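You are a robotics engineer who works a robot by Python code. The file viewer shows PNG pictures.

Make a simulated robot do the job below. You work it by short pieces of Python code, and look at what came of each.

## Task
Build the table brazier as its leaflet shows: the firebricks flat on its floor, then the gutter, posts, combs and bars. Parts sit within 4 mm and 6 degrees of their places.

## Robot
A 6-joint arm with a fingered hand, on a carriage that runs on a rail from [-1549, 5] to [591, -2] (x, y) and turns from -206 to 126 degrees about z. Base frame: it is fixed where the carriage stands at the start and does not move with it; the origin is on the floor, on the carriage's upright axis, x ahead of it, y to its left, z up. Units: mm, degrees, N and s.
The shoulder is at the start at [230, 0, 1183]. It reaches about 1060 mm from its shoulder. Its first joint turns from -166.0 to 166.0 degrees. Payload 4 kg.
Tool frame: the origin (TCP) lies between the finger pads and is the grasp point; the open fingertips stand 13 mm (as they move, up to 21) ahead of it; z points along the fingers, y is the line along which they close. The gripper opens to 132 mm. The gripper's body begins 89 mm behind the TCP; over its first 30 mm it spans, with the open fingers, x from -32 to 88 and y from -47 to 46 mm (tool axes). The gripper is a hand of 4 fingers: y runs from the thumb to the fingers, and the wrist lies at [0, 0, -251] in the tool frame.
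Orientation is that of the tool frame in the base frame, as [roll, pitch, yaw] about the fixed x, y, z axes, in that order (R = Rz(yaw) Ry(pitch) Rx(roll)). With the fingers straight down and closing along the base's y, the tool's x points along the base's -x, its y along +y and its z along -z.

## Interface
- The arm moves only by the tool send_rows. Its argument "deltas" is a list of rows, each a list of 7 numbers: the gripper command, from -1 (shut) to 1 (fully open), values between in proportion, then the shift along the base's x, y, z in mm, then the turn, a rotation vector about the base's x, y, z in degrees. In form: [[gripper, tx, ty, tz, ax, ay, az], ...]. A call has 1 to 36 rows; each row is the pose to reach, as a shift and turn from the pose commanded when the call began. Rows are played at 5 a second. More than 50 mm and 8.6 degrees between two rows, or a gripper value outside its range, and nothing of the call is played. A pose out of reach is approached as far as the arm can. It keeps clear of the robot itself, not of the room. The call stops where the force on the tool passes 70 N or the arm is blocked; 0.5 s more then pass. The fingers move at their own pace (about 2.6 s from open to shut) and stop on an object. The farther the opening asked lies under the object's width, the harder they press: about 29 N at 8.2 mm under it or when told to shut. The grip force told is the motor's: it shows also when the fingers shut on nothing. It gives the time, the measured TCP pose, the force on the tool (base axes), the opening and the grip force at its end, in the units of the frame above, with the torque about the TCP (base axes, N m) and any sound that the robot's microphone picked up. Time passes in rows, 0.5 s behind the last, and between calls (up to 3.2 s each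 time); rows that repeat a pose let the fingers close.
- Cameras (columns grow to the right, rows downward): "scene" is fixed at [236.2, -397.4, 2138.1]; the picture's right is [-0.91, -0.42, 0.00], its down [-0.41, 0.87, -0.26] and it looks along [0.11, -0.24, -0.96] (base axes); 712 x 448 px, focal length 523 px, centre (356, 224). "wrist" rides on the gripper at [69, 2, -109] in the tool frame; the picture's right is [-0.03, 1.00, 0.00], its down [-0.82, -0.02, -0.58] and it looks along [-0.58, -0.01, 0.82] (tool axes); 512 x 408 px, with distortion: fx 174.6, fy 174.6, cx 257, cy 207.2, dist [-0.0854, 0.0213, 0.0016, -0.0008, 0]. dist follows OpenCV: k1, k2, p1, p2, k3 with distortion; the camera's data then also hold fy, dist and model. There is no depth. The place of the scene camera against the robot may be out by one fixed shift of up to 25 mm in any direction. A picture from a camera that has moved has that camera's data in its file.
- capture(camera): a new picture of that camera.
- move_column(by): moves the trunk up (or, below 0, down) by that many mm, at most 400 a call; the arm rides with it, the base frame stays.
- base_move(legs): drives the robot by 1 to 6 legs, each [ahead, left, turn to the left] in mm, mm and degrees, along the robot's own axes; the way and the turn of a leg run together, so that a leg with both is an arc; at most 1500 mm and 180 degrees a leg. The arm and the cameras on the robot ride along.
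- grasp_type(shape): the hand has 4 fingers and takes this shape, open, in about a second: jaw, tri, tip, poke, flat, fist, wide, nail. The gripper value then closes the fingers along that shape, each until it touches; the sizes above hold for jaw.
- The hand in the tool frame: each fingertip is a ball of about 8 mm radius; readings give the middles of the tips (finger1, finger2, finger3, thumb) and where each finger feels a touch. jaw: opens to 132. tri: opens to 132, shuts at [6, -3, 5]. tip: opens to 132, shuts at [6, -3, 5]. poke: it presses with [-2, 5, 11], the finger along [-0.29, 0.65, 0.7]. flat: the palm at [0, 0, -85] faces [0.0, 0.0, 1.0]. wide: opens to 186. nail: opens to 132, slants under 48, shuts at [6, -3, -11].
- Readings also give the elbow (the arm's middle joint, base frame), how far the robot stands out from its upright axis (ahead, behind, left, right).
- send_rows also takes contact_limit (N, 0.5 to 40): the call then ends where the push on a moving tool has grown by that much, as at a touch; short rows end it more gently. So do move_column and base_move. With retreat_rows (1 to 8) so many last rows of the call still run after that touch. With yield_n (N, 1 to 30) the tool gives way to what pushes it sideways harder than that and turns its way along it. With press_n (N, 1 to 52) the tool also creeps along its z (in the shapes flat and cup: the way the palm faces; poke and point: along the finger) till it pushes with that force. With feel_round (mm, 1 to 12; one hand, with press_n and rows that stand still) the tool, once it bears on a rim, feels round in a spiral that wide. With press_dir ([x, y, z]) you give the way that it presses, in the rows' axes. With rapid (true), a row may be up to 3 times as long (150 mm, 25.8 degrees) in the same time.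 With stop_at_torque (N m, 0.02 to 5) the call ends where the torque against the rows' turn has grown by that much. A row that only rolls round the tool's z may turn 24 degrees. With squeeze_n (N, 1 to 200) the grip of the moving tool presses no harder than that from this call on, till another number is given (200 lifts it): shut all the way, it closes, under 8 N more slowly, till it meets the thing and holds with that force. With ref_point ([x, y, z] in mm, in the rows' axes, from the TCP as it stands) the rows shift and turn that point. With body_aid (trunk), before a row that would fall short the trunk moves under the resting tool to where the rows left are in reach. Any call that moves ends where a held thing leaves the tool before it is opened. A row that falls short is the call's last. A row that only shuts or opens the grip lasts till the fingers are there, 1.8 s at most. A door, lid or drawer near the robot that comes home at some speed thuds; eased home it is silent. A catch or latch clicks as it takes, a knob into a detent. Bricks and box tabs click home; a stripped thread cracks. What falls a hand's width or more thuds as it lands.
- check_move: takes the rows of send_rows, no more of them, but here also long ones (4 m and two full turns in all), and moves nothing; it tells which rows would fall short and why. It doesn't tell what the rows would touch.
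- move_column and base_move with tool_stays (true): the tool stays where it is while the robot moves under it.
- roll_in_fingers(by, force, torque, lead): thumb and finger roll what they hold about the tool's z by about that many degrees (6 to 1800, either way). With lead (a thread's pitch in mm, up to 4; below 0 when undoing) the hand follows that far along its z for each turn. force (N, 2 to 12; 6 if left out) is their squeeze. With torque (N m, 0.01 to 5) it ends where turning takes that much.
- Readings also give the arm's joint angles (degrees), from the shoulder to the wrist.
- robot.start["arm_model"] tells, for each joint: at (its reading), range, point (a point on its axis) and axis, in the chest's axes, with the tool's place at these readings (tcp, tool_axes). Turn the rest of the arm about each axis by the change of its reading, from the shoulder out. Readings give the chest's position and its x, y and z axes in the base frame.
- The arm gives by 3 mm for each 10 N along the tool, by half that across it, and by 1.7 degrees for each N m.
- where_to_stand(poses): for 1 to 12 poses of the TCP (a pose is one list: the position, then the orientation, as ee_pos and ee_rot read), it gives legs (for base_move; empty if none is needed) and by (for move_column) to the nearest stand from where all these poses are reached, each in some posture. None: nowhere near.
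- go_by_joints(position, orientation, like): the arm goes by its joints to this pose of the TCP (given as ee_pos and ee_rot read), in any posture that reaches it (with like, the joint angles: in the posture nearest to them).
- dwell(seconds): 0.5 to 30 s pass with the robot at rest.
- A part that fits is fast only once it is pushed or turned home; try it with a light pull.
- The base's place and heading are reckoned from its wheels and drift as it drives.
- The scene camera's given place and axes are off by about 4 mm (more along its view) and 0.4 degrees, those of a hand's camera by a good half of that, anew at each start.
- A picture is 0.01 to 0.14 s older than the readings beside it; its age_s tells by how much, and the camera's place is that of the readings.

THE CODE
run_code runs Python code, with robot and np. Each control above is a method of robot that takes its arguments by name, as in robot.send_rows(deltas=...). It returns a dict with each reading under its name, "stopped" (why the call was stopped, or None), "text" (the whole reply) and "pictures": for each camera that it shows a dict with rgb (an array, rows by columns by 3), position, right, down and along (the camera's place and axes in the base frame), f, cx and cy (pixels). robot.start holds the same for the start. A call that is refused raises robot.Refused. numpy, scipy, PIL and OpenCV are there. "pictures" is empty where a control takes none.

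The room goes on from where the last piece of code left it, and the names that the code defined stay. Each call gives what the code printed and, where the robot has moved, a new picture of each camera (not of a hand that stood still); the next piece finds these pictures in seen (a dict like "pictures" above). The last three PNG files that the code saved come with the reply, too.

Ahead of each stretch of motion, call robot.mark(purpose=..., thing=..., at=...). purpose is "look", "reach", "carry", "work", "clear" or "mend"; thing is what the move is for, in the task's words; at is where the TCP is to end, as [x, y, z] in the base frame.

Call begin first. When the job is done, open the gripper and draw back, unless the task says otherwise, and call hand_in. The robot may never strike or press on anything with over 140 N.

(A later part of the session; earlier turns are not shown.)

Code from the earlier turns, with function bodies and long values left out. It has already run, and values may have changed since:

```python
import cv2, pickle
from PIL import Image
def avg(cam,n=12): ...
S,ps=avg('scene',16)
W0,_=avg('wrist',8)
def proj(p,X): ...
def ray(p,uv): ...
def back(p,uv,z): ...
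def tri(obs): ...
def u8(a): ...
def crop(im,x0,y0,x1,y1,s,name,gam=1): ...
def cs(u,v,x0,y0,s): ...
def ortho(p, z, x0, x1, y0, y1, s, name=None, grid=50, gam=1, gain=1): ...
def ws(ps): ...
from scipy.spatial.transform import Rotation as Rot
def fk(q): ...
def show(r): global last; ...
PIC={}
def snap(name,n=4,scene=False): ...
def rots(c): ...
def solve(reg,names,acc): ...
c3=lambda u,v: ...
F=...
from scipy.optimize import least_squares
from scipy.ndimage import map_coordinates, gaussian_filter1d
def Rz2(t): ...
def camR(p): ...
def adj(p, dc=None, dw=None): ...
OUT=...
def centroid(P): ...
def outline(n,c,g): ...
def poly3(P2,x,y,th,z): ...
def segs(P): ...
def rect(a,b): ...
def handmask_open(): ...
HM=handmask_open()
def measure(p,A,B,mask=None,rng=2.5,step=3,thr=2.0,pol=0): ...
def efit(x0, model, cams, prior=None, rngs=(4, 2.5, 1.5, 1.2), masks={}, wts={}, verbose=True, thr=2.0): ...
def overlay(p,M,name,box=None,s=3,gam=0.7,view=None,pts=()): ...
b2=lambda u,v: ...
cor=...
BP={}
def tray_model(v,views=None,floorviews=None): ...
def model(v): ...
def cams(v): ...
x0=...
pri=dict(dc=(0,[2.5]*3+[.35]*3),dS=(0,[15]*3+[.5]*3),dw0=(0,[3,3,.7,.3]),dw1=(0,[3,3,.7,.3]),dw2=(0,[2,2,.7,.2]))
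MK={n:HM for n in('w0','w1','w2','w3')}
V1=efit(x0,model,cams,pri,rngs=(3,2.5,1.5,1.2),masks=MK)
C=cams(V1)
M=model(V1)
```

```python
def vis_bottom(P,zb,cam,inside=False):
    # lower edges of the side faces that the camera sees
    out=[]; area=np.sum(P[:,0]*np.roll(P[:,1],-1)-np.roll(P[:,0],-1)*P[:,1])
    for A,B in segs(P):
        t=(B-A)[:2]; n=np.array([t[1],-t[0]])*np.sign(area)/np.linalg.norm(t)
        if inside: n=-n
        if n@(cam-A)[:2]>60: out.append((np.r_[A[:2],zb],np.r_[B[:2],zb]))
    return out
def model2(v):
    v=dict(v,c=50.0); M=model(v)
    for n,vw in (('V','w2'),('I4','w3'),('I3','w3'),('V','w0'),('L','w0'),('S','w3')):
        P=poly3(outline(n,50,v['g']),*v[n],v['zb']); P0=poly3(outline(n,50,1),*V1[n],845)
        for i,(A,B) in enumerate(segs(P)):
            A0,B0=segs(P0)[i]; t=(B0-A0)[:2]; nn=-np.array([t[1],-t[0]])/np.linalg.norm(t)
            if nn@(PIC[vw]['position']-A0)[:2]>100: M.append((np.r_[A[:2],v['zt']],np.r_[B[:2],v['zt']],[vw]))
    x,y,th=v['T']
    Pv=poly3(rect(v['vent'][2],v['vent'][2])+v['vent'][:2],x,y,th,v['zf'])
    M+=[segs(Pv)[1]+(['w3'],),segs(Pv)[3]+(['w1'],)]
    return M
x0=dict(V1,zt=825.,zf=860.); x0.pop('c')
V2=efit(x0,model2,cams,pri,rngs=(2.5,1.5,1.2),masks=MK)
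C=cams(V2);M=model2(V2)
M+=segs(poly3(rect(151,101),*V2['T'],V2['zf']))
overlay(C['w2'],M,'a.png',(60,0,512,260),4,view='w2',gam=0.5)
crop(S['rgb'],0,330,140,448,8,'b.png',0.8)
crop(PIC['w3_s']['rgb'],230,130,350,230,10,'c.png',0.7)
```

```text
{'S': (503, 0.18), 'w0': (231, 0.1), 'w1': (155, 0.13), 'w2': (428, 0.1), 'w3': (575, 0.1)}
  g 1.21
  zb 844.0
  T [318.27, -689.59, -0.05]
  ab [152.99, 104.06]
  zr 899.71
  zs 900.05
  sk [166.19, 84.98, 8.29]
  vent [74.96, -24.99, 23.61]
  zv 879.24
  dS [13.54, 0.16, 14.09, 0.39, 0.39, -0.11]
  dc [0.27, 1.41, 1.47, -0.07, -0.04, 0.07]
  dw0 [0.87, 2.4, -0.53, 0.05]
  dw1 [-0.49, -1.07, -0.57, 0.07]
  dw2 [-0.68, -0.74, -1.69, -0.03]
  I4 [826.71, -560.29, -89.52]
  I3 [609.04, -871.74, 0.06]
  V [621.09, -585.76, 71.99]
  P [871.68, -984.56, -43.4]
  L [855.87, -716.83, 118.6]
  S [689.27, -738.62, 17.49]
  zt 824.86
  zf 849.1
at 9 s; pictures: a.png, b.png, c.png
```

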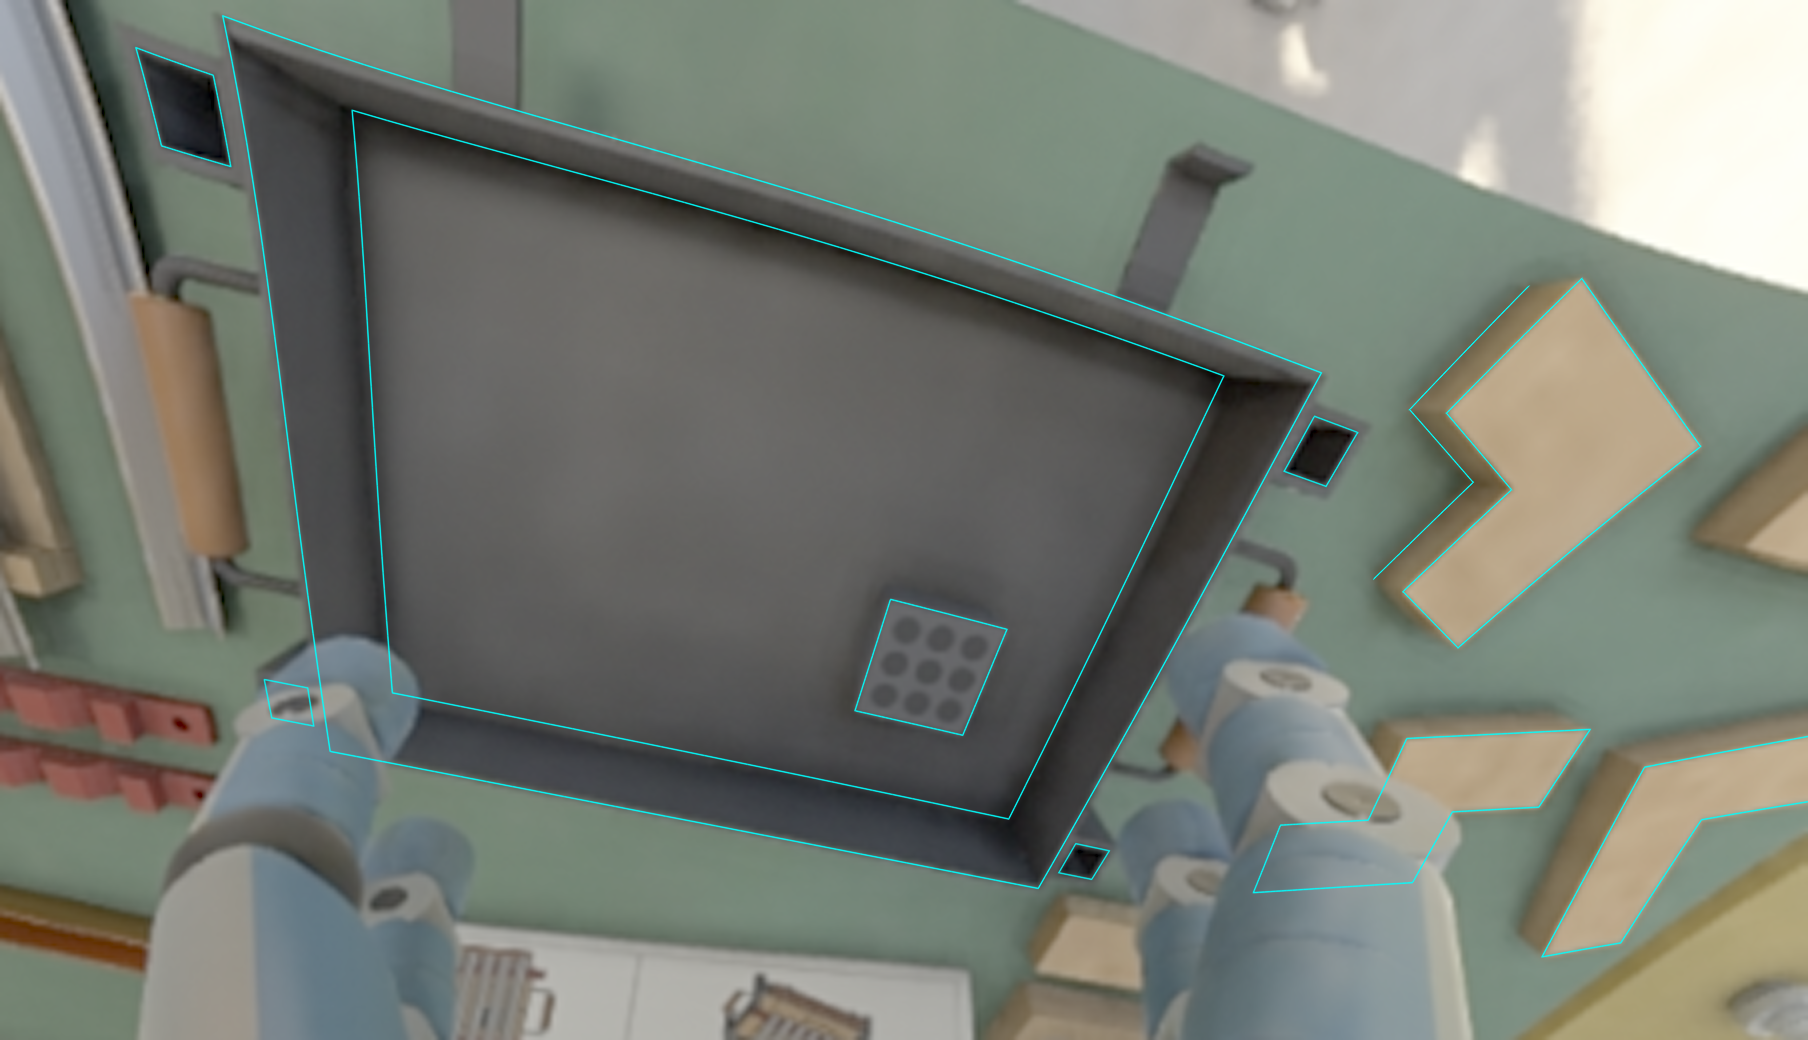

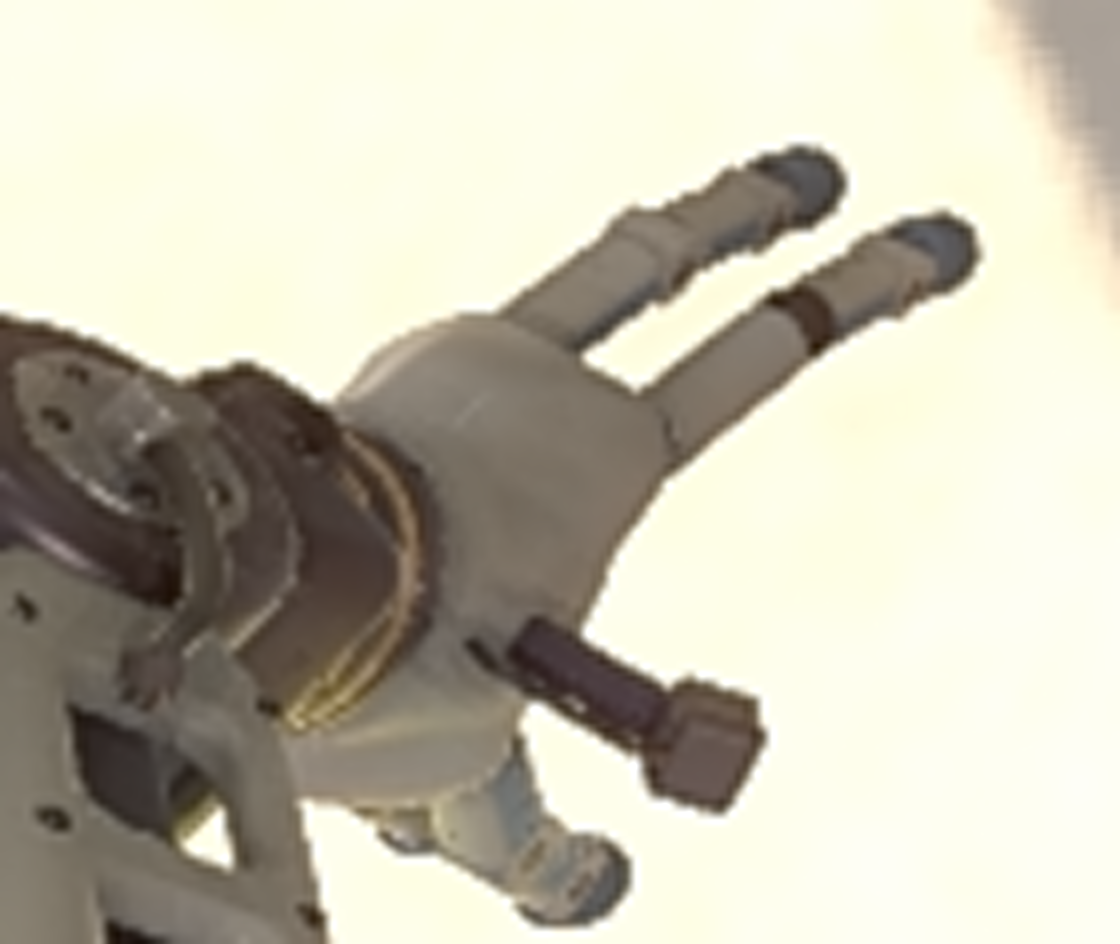

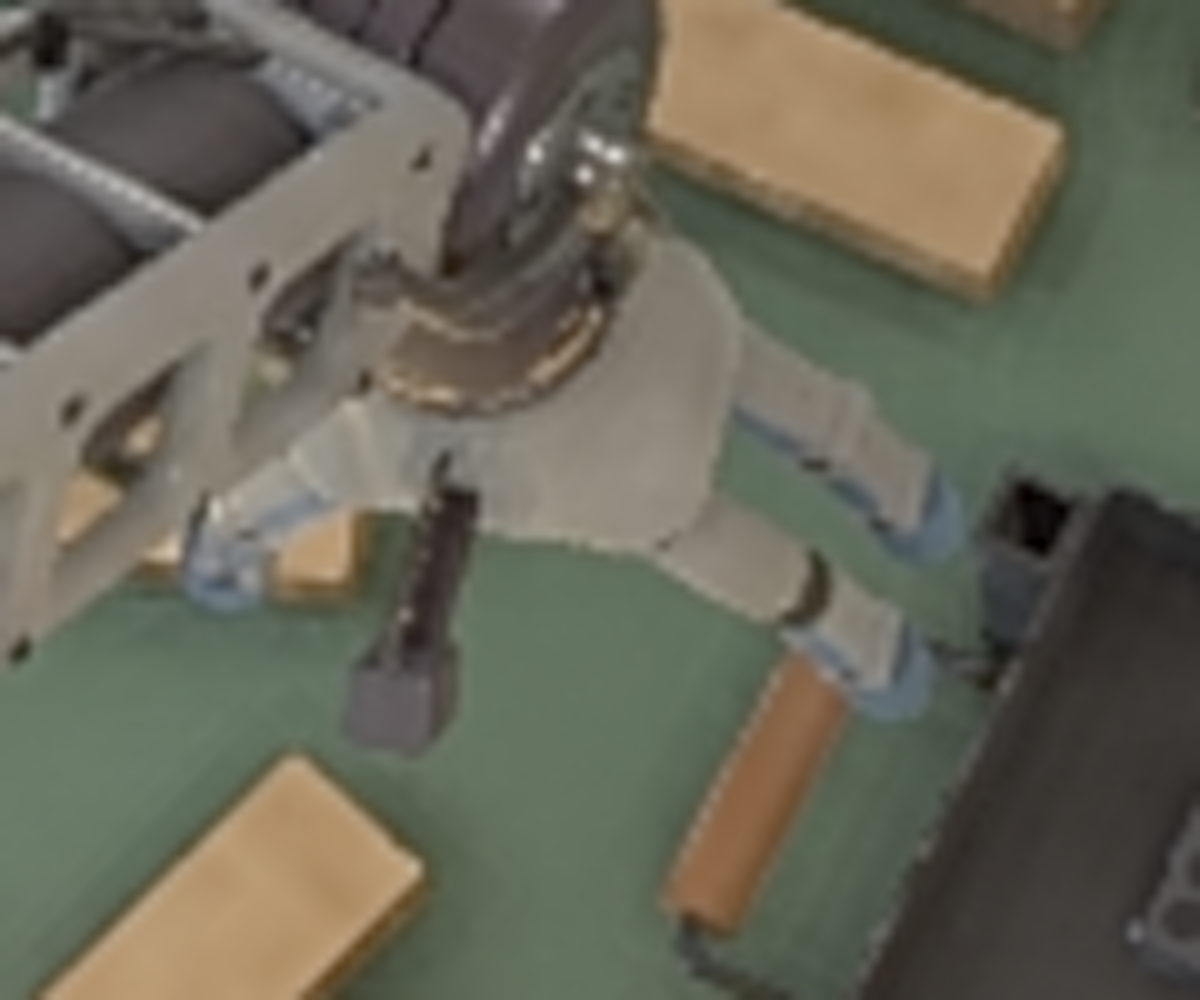

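```python
def RT(psi): return Rot.from_euler('xyz',[180,0,psi],degrees=True)
def tilt(R,axis,deg): return Rot.from_rotvec(np.radians(deg)*np.array(axis,float)/np.linalg.norm(axis))*R
def meas(r=None):
    r=r or last; return np.array(r['ee_pos'],float),Rot.from_euler('xyz',r['ee_rot'],degrees=True)
CMD={'p':meas()[0],'R':meas()[1],'gap':132.0}
GMAX=[132.0]
def gv(gap): return float(np.clip(2*gap/GMAX[0]-1,-1,1))
def sstep(u,a,b):
    t=np.clip((u-a)/max(b-a,1e-6),0,1); return t*t*(3-2*t)
def lin(u,a,b): return np.clip((u-a)/max(b-a,1e-6),0,1)
def rounded(P,rad):
    P=[np.array(p,float) for p in P]; out=[P[0]]
    for i in range(1,len(P)-1):
        a=P[i-1]-P[i]; b=P[i+1]-P[i]; la,lb=np.linalg.norm(a),np.linalg.norm(b)
        if la<1e-6 or lb<1e-6: continue
        r=rad[i-1] if np.ndim(rad) else rad
        ra=min(r,la*(1 if i==1 else .5)); rb=min(r,lb*(1 if i==len(P)-2 else .5))
        A=P[i]+a/la*ra; B=P[i]+b/lb*rb
        for t in np.linspace(0,1,25): out.append((1-t)**2*A+2*t*(1-t)*P[i]+t*t*B)
    out.append(P[-1]); out=np.array(out)
    s=np.r_[0,np.cumsum(np.linalg.norm(np.diff(out,axis=0),axis=1))]+np.arange(len(out))*1e-9
    u=np.linspace(0,s[-1],600)
    return np.stack([np.interp(u,s,out[:,k]) for k in range(3)],1)
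def plan(pts,R=None,gap=None,rw=(0,1),gw=(0,1),v=44,w=7.8,rad=60,acc=0.33,rv=None,v0=0.12,v1=0.10):
    P=rounded([CMD['p']]+list(pts),rad); u=np.linspace(0,1,len(P))
    R=R if R is not None else CMD['R']
    rv=(R*CMD['R'].inv()).as_rotvec() if rv is None else np.radians(rv)
    fr=0.5*sstep(u,*rw)+0.5*lin(u,*rw); gap=CMD['gap'] if gap is None else gap
    G=CMD['gap']+(gap-CMD['gap'])*lin(u,*gw)
    c=np.maximum(np.linalg.norm(np.diff(P,axis=0),axis=1)/v,np.diff(fr)*np.degrees(np.linalg.norm(rv))/w)+1e-9
    s=np.r_[0,np.cumsum(c)]; sm=(s[1:]+s[:-1])/2
    vel=np.minimum(1,np.minimum(np.sqrt(v0**2+2*acc*sm),np.sqrt(v1**2+2*acc*0.7*(s[-1]-sm))))
    t=np.r_[0,np.cumsum(c/vel)]; n=int(np.ceil(t[-1])); ui=np.interp(np.linspace(0,t[-1],n+1)[1:],t,u)
    return [(np.array([np.interp(a,u,P[:,k]) for k in range(3)]),Rot.from_rotvec(rv*np.interp(a,u,fr))*CMD['R'],float(np.interp(a,u,G))) for a in ui]
def torows(poses):
    return [[gv(g)]+list(map(float,p-CMD['p']))+list(map(float,np.degrees((R*CMD['R'].inv()).as_rotvec()))) for p,R,g in poses]
def check(poses):
    t=robot.check_move(deltas=torows(poses[:36]))['text']; print(len(poses),'rows:',t); return t
def run(poses,**kw):
    while poses:
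        part,poses=poses[:36],poses[36:]
        r=show(robot.send_rows(deltas=torows(part),**kw))
        if r['stopped']:
            CMD['p'],CMD['R']=meas(r); CMD['gap']=part[-1][2]; return r
        CMD['p'],CMD['R'],CMD['gap']=part[-1]
    print('   cmd',CMD['p'],'off',meas(r)[0]-CMD['p'],'tips',r['fingertips'])
    return r
def hold(gap,n=1): return [(CMD['p'].copy(),CMD['R'],gap)]*n
pl=plan([[800,-570,960],[826.7,-560.3,900]],RT(180.5),72,rw=(0,0.9),gw=(0,0.9),rad=120)
t=check(pl)
for p,R,g in pl: print(p,R.as_euler('xyz',degrees=True),round(g))
```

```text
14 rows: every row is in reach
fingertips at the last pose, as now bent (base frame): [[808.0, -486.0, 894.0], [844.0, -485.0, 894.0], [845.0, -633.0, 894.0], [809.0, -634.0, 894.0]]
[ 561.2 -684.2 1029.5] [-179.9   -0.   106.6] 130
[ 582.8 -673.9 1023.2] [-179.9   -0.   111. ] 125
[ 609.3 -661.2 1015.5] [-179.9   -0.   117.8] 119
[ 634.  -649.4 1008.3] [-179.9   -0.   125.4] 113
[ 656.7 -638.6 1001.7] [-179.9   -0.   132.9] 108
[ 678.3 -628.2  995.4] [-179.9   -0.   140.5] 103
[ 699.8 -617.9  989.1] [-180.   -0.  148.] 99
[ 721.6 -607.6  981.9] [-180.    -0.   155.6] 94
[ 744.2 -596.9  972.7] [-180.    -0.   163.1] 88
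[ 768.9 -585.4  960. ] [-180.    -0.   170.7] 83
[ 794.  -574.   942.2] [-180.    -0.   177.3] 76
[ 812.7 -565.9  923. ] [ 180.     0.  -179.5] 72
[ 822.7 -561.8  908. ] [ 180.     0.  -179.5] 72
[ 826.7 -560.3  900. ] [ 180.     0.  -179.5] 72
at 9 s; pictures: scene, wrist
```

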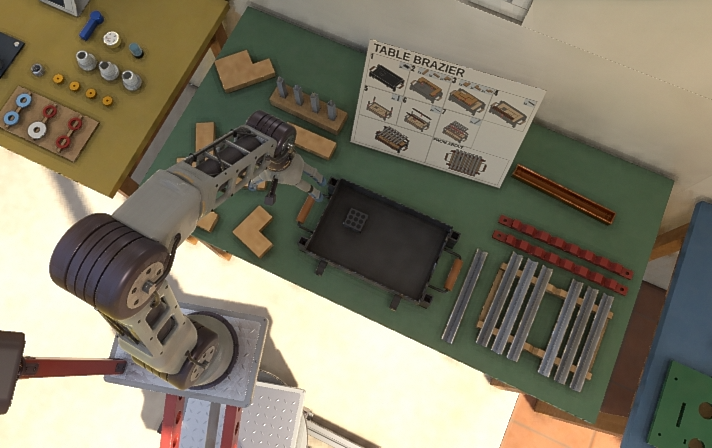

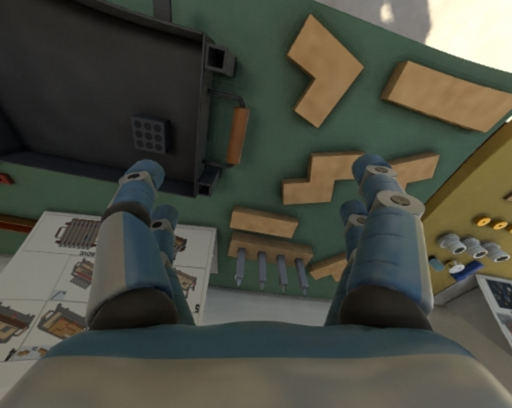

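```python
robot.mark(purpose='reach',thing='long firebrick',at=[826.7,-560.3,842])
run(pl); snap('w4',6,True)
DC=V2['dc'].copy()
def bsegs(n,pose,z): return segs(poly3(outline(n,50,1.2),*pose,z))
M=sum([bsegs(n,V2[n],V2['zb']) for n in OUT],[])
_=overlay(adj(PIC['w4'],DC),M,'a.png',s=3)
```

```text
time: 12.7 | ee_pos: [827.8, -559.4, 900.2] | ee_rot: [179.8, -0.2, -179.9] | wrist_force: [-0.4, 0.1, 0.0] | wrist_torque: [0.0, 0.0, 0.04] | finger_gap: 71.9 | grip_force: 0.0 | joint angles: [-26.1, 19.0, 0.0, 135.0, 0.0, 26.3, -139.2] | joints allow a turn about the tool's z of: [310.0, -30.0] | robot x, y, heading: [507.0, -0.1, -75.0]
   cmd [ 826.7 -560.3  900. ] off [1.1 0.9 0.2] tips [[17.8, 44.3, 5.4], [-17.5, 44.3, 5.3], [-18.0, -44.4, 4.6], [18.1, -43.6, 5.4]]
at 13 s; pictures: scene, wrist, a.png
```

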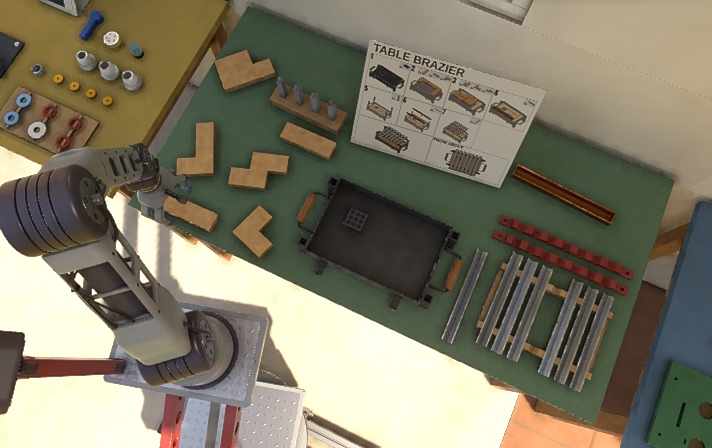

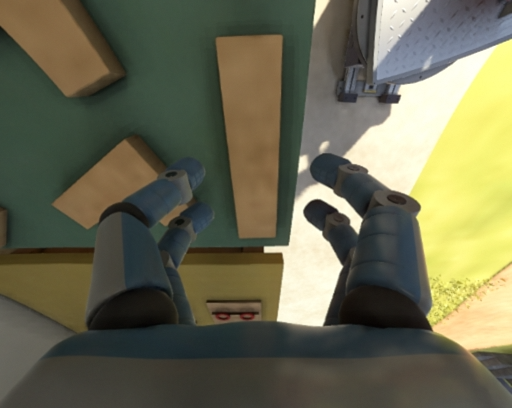

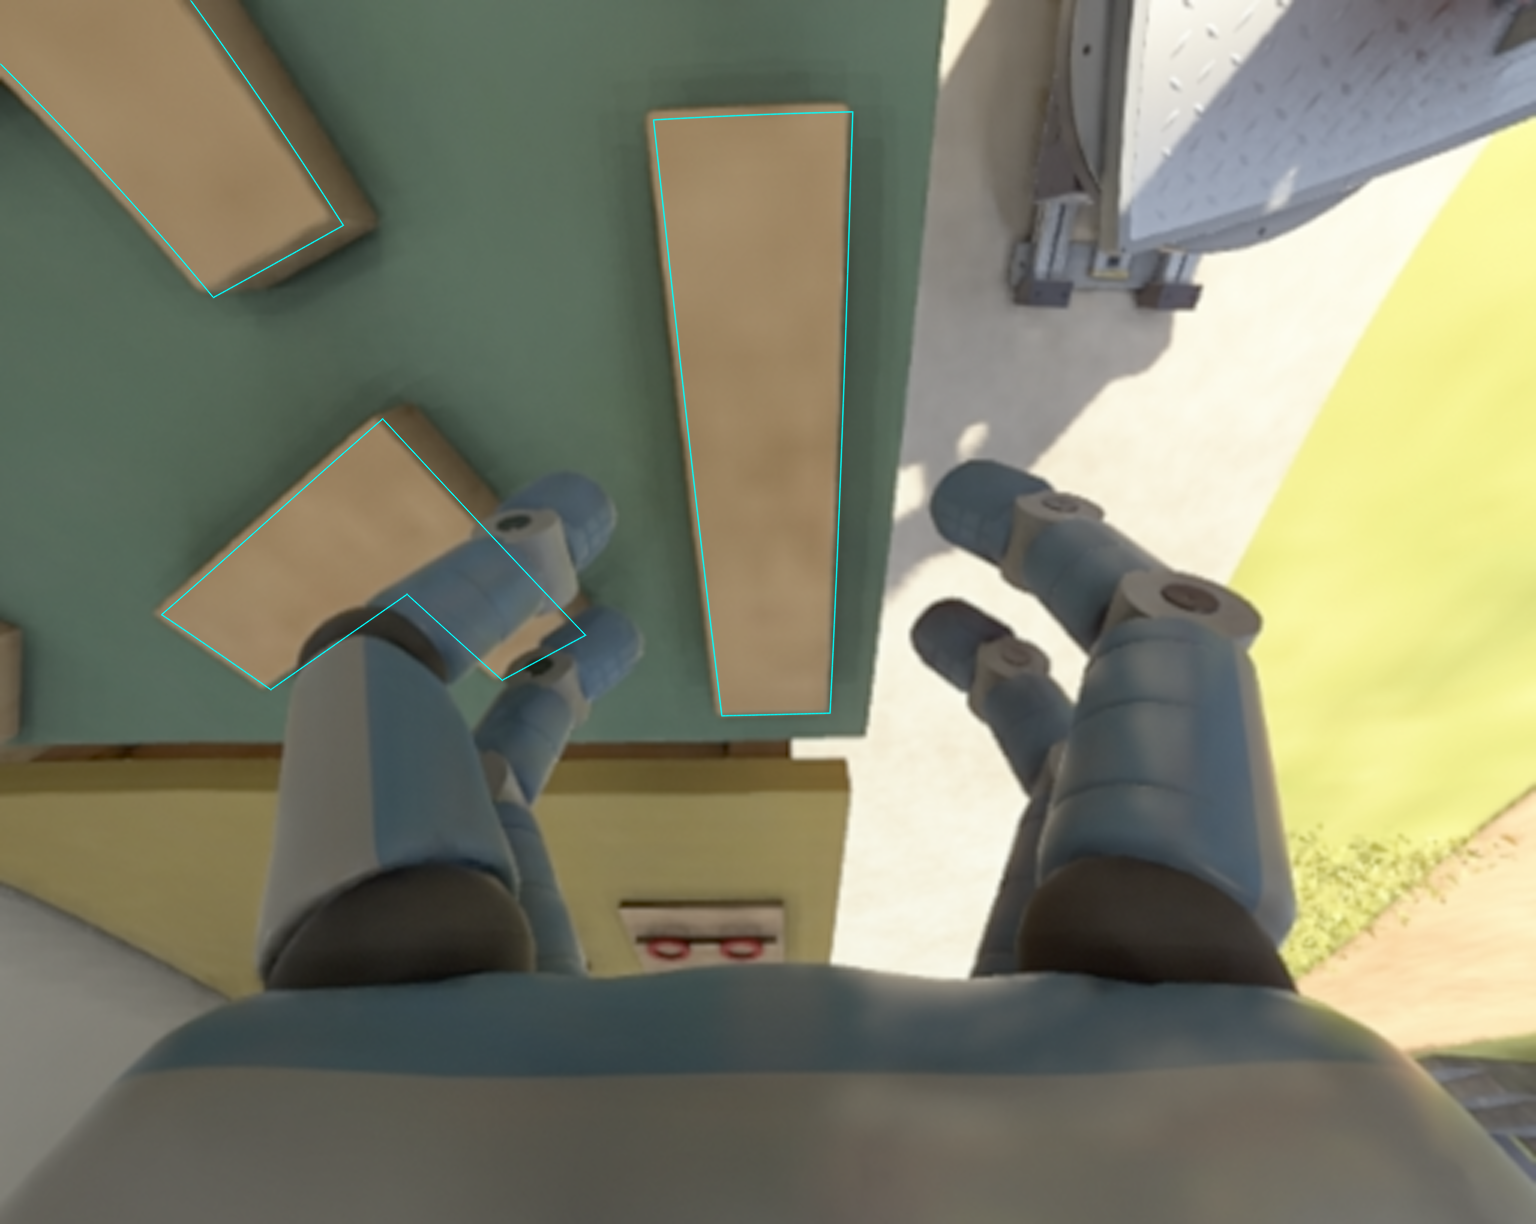

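```python
def toolcam(p,r):
    P,R=meas(r); q=dict(p); q['position']=R.inv().apply(p['position']-P)
    for k in('right','down','along'): q[k]=R.inv().apply(p[k])
    return q
TC=toolcam(PIC['w4'],last); print(TC['position'],np.round(camR(TC).T,4).tolist())
np.set_printoptions(precision=2,suppress=True,linewidth=160)
def onx(p,uv,x):
    d=ray(p,uv); return p['position']+d*(x-p['position'][0])/d[0]
tc=adj(TC,DC)
for nm,pts in (('open',[(1200,601),(1145,510),(400,528)]),('72',[(1190,598),(1060,503),(513,523)])):
    print(nm,[onx(tc,c3(*q),27) for q in pts])
print('far open',onx(tc,c3(1085,660),-9),onx(tc,c3(470,674),-9),'far 72',onx(tc,c3(1017,656),-9),onx(tc,c3(540,666),-9))
def tippts(gap): return [np.array([sx*18,sy*(gap/2+8),5.]) for sx in(1,-1) for sy in (1,-1)]
def circ(c,r,cam):
    d=c-cam['position'];D=np.linalg.norm(d);d/=D;a=np.cross(d,[0,1,0.1]);a/=np.linalg.norm(a);b=np.cross(d,a)
    return segs(np.array([c+r*D/np.sqrt(D*D-r*r)*(a*np.cos(t)+b*np.sin(t)) for t in np.linspace(0,2*np.pi,24,endpoint=False)]))
_=overlay(tc,sum([circ(c,8,tc) for c in tippts(72)],[]),'a.png',(130,130,400,270),6)
def automask(gap):
    m=np.zeros((408,512),np.uint8); m[318:]=1
    for sx in(1,-1):
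        for sy in(1,-1):
            yt=gap/2+8; ch=[(yt,5,10.5),(0.62*yt+0.38*56,-16,12),(57,-45,14),(40,-85,15)]
            for (y0,z0,r0),(y1,z1,r1) in zip(ch[:-1],ch[1:]):
                for t in np.linspace(0,1,8):
                    c=np.array([18*sx,sy*(y0+(y1-y0)*t),z0+(z1-z0)*t]); r=r0+(r1-r0)*t
                    uv=proj(tc,np.array([s[0] for s in circ(c,r,tc)])); cv2.fillPoly(m,[np.int32(np.clip(uv,-500,1000))],1)
    return m
m=automask(72); im=u8(PIC['w4']['rgb']).copy(); im[m>0,0]=200; crop(im,0,0,512,408,2,'b.png')
```

```text
[  69.8    1.9 -108.6] [[-0.0227, 0.9997, 0.0005], [-0.816, -0.0182, -0.5778], [-0.5777, -0.0136, 0.8162]]
open [array([ 27.  ,  63.71, -47.19]), array([ 27.  ,  75.02, -14.49]), array([ 27.  , -73.27, -15.35])]
72 [array([ 27.  ,  62.7 , -46.36]), array([ 27.  ,  59.02, -11.02]), array([ 27.  , -49.55, -15.27])]
far open [ -9.    72.75 -17.24] [ -9.   -70.15 -18.19] far 72 [ -9.    57.23 -15.22] [ -9.   -54.08 -15.64]
at 13 s; pictures: a.png, b.png
```

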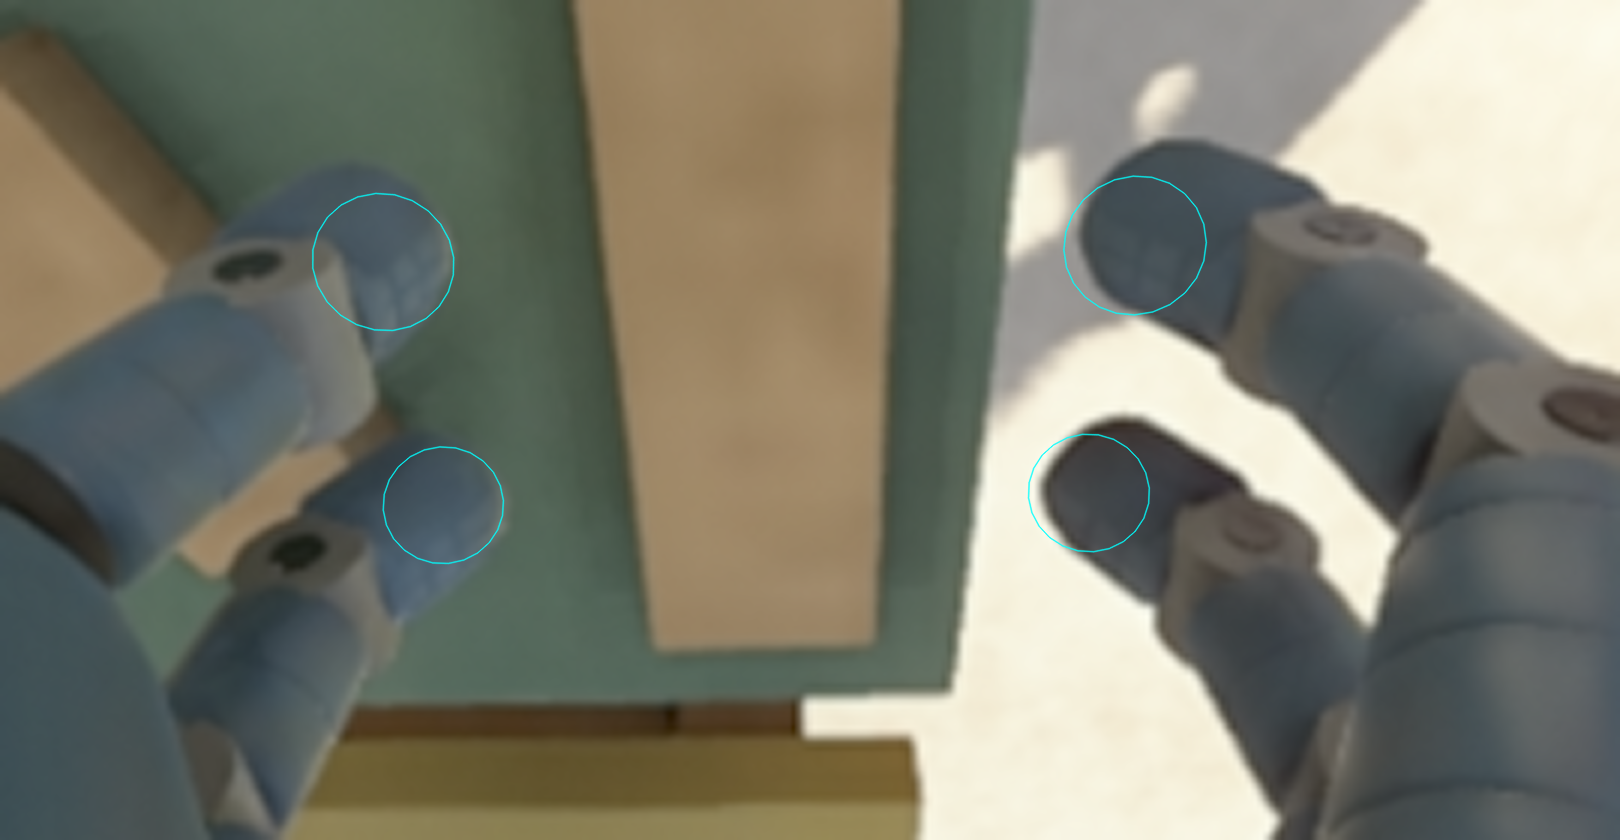

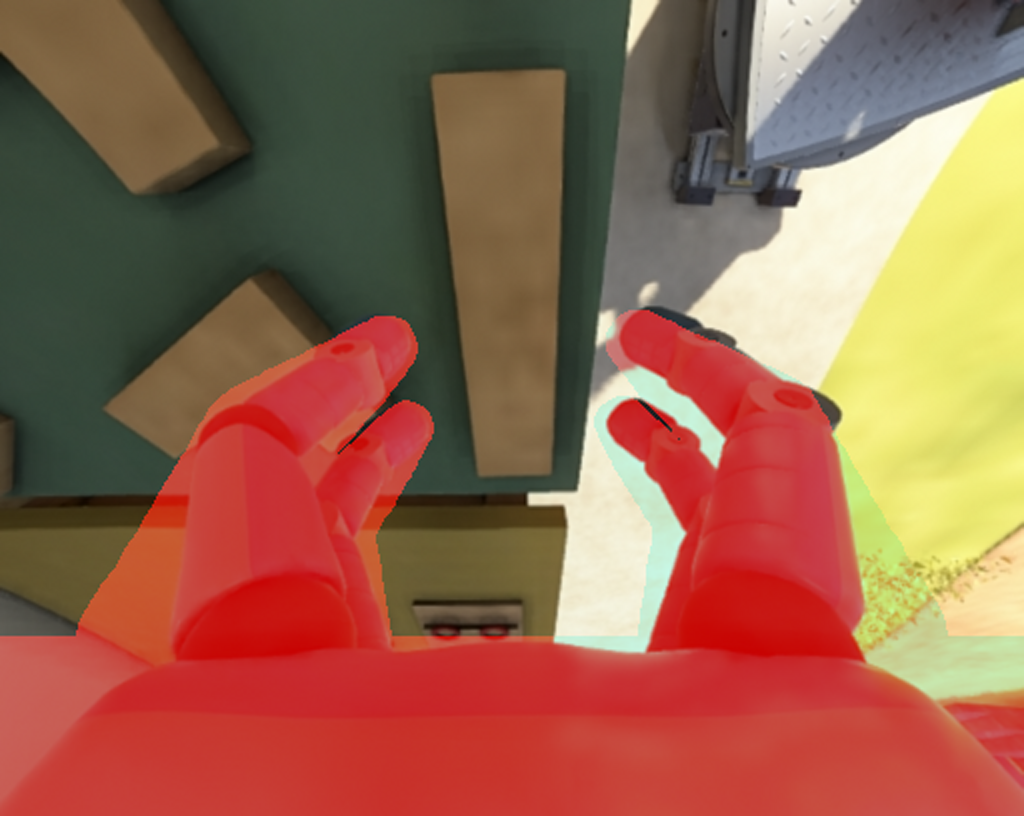

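```python
def automask(gap):
    m=np.zeros((408,512),np.uint8); m[318:]=1
    for sx in(1,-1):
        for sy in(1,-1):
            yt=gap/2+8; ch=[(yt+1,4,12),(0.62*yt+30,-13,13.5),(61,-46,15),(40,-85,13)]
            for (y0,z0,r0),(y1,z1,r1) in zip(ch[:-1],ch[1:]):
                for t in np.linspace(0,1,8):
                    c=np.array([18*sx+1,sy*(y0+(y1-y0)*t),z0+(z1-z0)*t]); r=r0+(r1-r0)*t
                    uv=proj(tc,np.array([s[0] for s in circ(c,r,tc)])); cv2.fillPoly(m,[np.int32(np.clip(uv,-500,1000))],1)
    return m
MK['w4']=automask(72)
SEEN={'I4':['S','w0','w3','w4'],'I3':['S','w3'],'V':['S','w0','w2','w3'],'P':['S','w3'],'L':['S','w0','w2','w3','w4'],'S':['S','w0','w2','w3','w4']}
TV=['S','w1','w2','w3']; WV=['w0','w1','w2','w3','w4']
def model3(v):
    M=[]
    for n in OUT: M+=[s+(SEEN[n],) for s in segs(poly3(outline(n,50,v['g']),*v[n],v['zb']))]
    M+=tray_model(v,TV); x,y,th=v['T']
    M+=[s+(TV,) for s in segs(poly3(rect(v['vent'][2],v['vent'][2])+v['vent'][:2],x,y,th,v['zv']))]
    return M
def cams3(v):
    C={'S':adj(S,None,v['dS'])}
    for n in WV: C[n]=adj(PIC[n],v['dc'],v['d'+n])
    return C
x0={k:V2[k] for k in('g','zb','T','ab','zr','zs','sk','vent','zv','dS','dc',*OUT)}
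pri3=dict(dc=(0,[2.5]*3+[.35]*3),dS=(0,[15]*3+[.5]*3))
for n in WV:
    x0['d'+n]=np.zeros(6); pri3['d'+n]=(0,[3,3,.7,.15,.15,.3] if n in('w0','w1','w2') else [.7,.7,.7,.15,.15,.15])
V3=efit(x0,model3,cams3,pri3,rngs=(3,2,1.2),masks=MK)
```

```text
{'S': (502, 0.14), 'w0': (187, 0.1), 'w1': (156, 0.13), 'w2': (396, 0.1), 'w3': (507, 0.1), 'w4': (230, 0.1)}
  g 1.17
  zb 845.02
  T [318.54, -690.89, -0.11]
  ab [152.75, 103.92]
  zr 901.08
  zs 901.36
  sk [165.95, 84.9, 8.27]
  vent [74.91, -25.0, 23.58]
  zv 880.41
  dS [11.75, 3.62, 12.79, 0.16, 0.29, -0.14]
  dc [-0.27, 2.1, 1.93, -0.2, -0.06, 0.07]
  I4 [826.92, -562.14, -89.55]
  I3 [609.2, -873.85, 0.02]
  V [621.18, -587.58, 71.95]
  P [872.53, -987.19, -43.27]
  L [856.08, -718.87, 118.48]
  S [689.44, -740.55, 17.63]
  dw0 [-0.26, 0.45, 0.01, 0.03, 0.02, 0.03]
  dw1 [1.24, -0.23, 0.14, -0.09, 0.11, 0.02]
  dw2 [0.23, -0.84, -0.72, 0.05, 0.06, -0.08]
  dw3 [-0.21, -0.09, 0.81, -0.0, -0.1, -0.03]
  dw4 [0.12, 0.12, -0.27, 0.05, -0.03, 0.02]
at 13 s; pictures: none, as the robot has not moved
```

```python
DC=V3['dc'].copy()
run(plan([[826.5,-562.5,875],[826.5,-562.5,843]],RT(180.45),62,v=25,rad=20)+[(np.array([826.5,-562.5,843]),RT(180.45),36)]*2)
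print(last['text'])
snap('w5',4)
_=overlay(adj(PIC['w5'],DC),bsegs('I4',V3['I4'],845),'a.png',s=3)
```

```text
time: 15.8 | ee_pos: [827.8, -562.3, 842.1] | ee_rot: [179.7, -0.2, -179.9] | wrist_force: [0.2, -0.8, 0.2] | mean force: [-0.14, -0.55, 0.18] | wrist_torque: [0.04, -0.01, 0.03] | finger_gap: 43.7 | grip_force: 26.8 | touch: [[17.3, 24.4, 3.9], [-18.4, 23.8, 4.1], [-18.2, -24.1, 4.1], [17.5, -24.5, 3.7]] | joint angles: [-25.7, 27.4, 0.0, 135.6, 0.2, 17.2, -139.7] | joints allow a turn about the tool's z of: [310.0, -30.0] | robot x, y, heading: [507.0, -0.1, -75.0]
   cmd [ 826.5 -562.5  843. ] off [ 1.3  0.2 -0.9] tips [[18.7, 28.8, 4.2], [-17.8, 28.5, 4.1], [-17.5, -27.8, 4.3], [18.0, -28.0, 3.5]]
time: 15.8
ee_pos: [827.8, -562.3, 842.1]
ee_rot: [179.7, -0.2, -179.9]
wrist_force: [0.2, -0.8, 0.2]
mean force: [-0.14, -0.55, 0.18]
wrist_torque: [0.04, -0.01, 0.03]
finger_gap: 43.7
grip_force: 26.8
shape: jaw
fingertips: [[18.7, 28.8, 4.2], [-17.8, 28.5, 4.1], [-17.5, -27.8, 4.3], [18.0, -28.0, 3.5]]
touch: [[17.3, 24.4, 3.9], [-18.4, 23.8, 4.1], [-18.2, -24.1, 4.1], [17.5, -24.5, 3.7]]
joint angles: [-25.7, 27.4, 0.0, 135.6, 0.2, 17.2, -139.7]
elbow: [730.8, -449.1, 1438.6]
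joints allow a turn about the tool's z of: [310.0, -30.0]
trunk travel left (down, up): [-399.0, 229.0]
robot x, y, heading: [507.0, -0.1, -75.0]
stands out: [695.0, 723.0, 336.0, 2242.0]
chest position: [579.9, -276.4, 1083.0]
chest axes: [[0.2581, -0.9661, -0.0001], [0.9661, 0.2581, 0.0], [0.0, -0.0001, 1.0]]
at 16 s; pictures: scene, wrist, a.png
```

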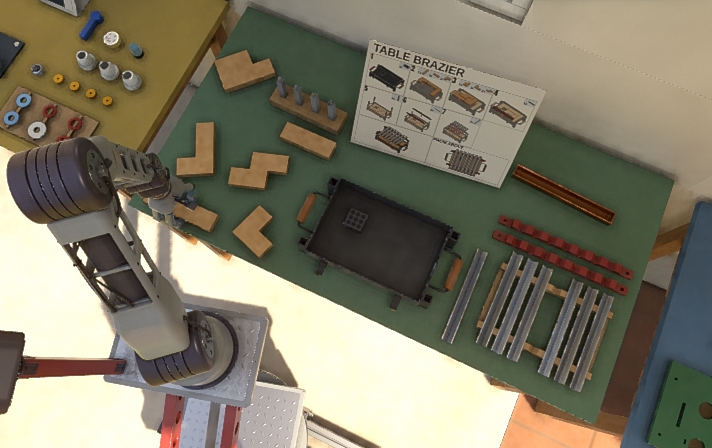

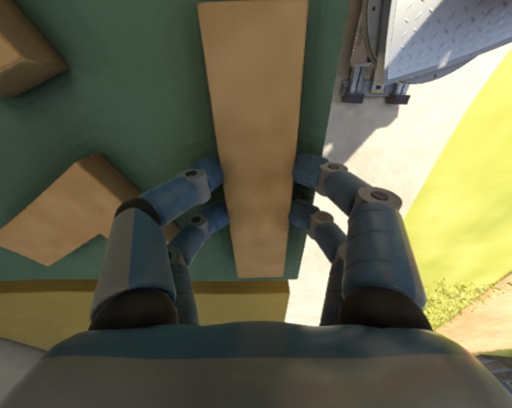

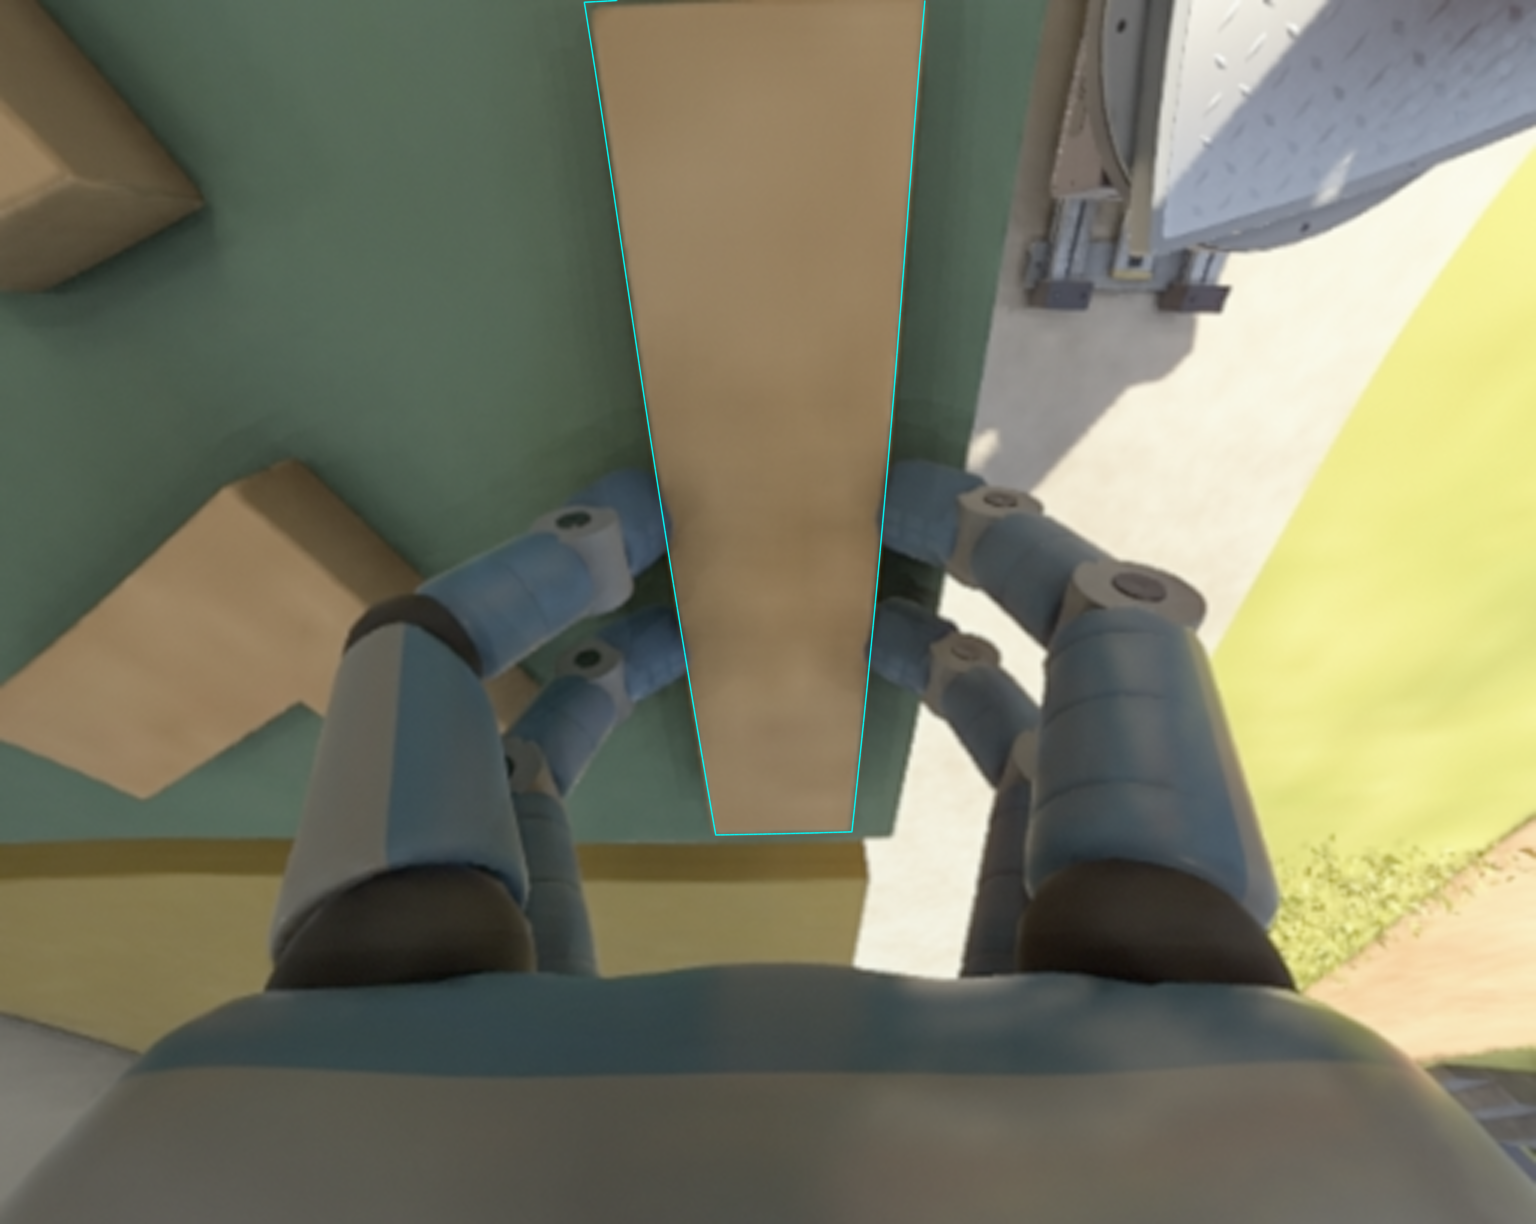

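```python
robot.mark(purpose='carry',thing='long firebrick',at=[235.5,-691,877])
pl=plan([[822,-570,945],[560,-650,965],[235,-691.2,960],[234.8,-691.2,926]],RT(90.2),rw=(0.1,0.88),rad=[70,150,45])
if 'every row' in check(pl):
    run(pl); snap('w6',6,True)
    _=overlay(adj(PIC['w6'],DC),tray_model(V3),'a.png',s=3)
```

```text
20 rows: every row is in reach
fingertips at the last pose, as now bent (base frame): [[264.0, -672.0, 921.0], [264.0, -708.0, 921.0], [207.0, -709.0, 921.0], [207.0, -673.0, 921.0]]
time: 20.4 | ee_pos: [234.5, -690.1, 924.9] | ee_rot: [-180.0, 0.2, 90.1] | wrist_force: [-0.2, -0.2, -4.3] | wrist_torque: [0.02, -0.01, 0.01] | finger_gap: 43.6 | grip_force: 27.1 | touch: [[18.1, 23.9, 3.7], [-18.8, 23.2, 3.8], [-17.7, -25.0, 3.6], [17.9, -24.4, 3.9]] | joint angles: [55.0, 31.2, 0.0, 105.9, 0.2, 42.7, -130.2] | joints allow a turn about the tool's z of: [300.0, -40.0] | robot x, y, heading: [507.0, -0.1, -75.0]
   cmd [ 234.8 -691.2  926. ] off [-0.3  1.1 -1.1] tips [[18.7, 28.8, 4.2], [-17.8, 28.5, 4.1], [-17.5, -27.8, 4.3], [18.0, -28.0, 3.5]]
at 20 s; pictures: scene, wrist, a.png
```

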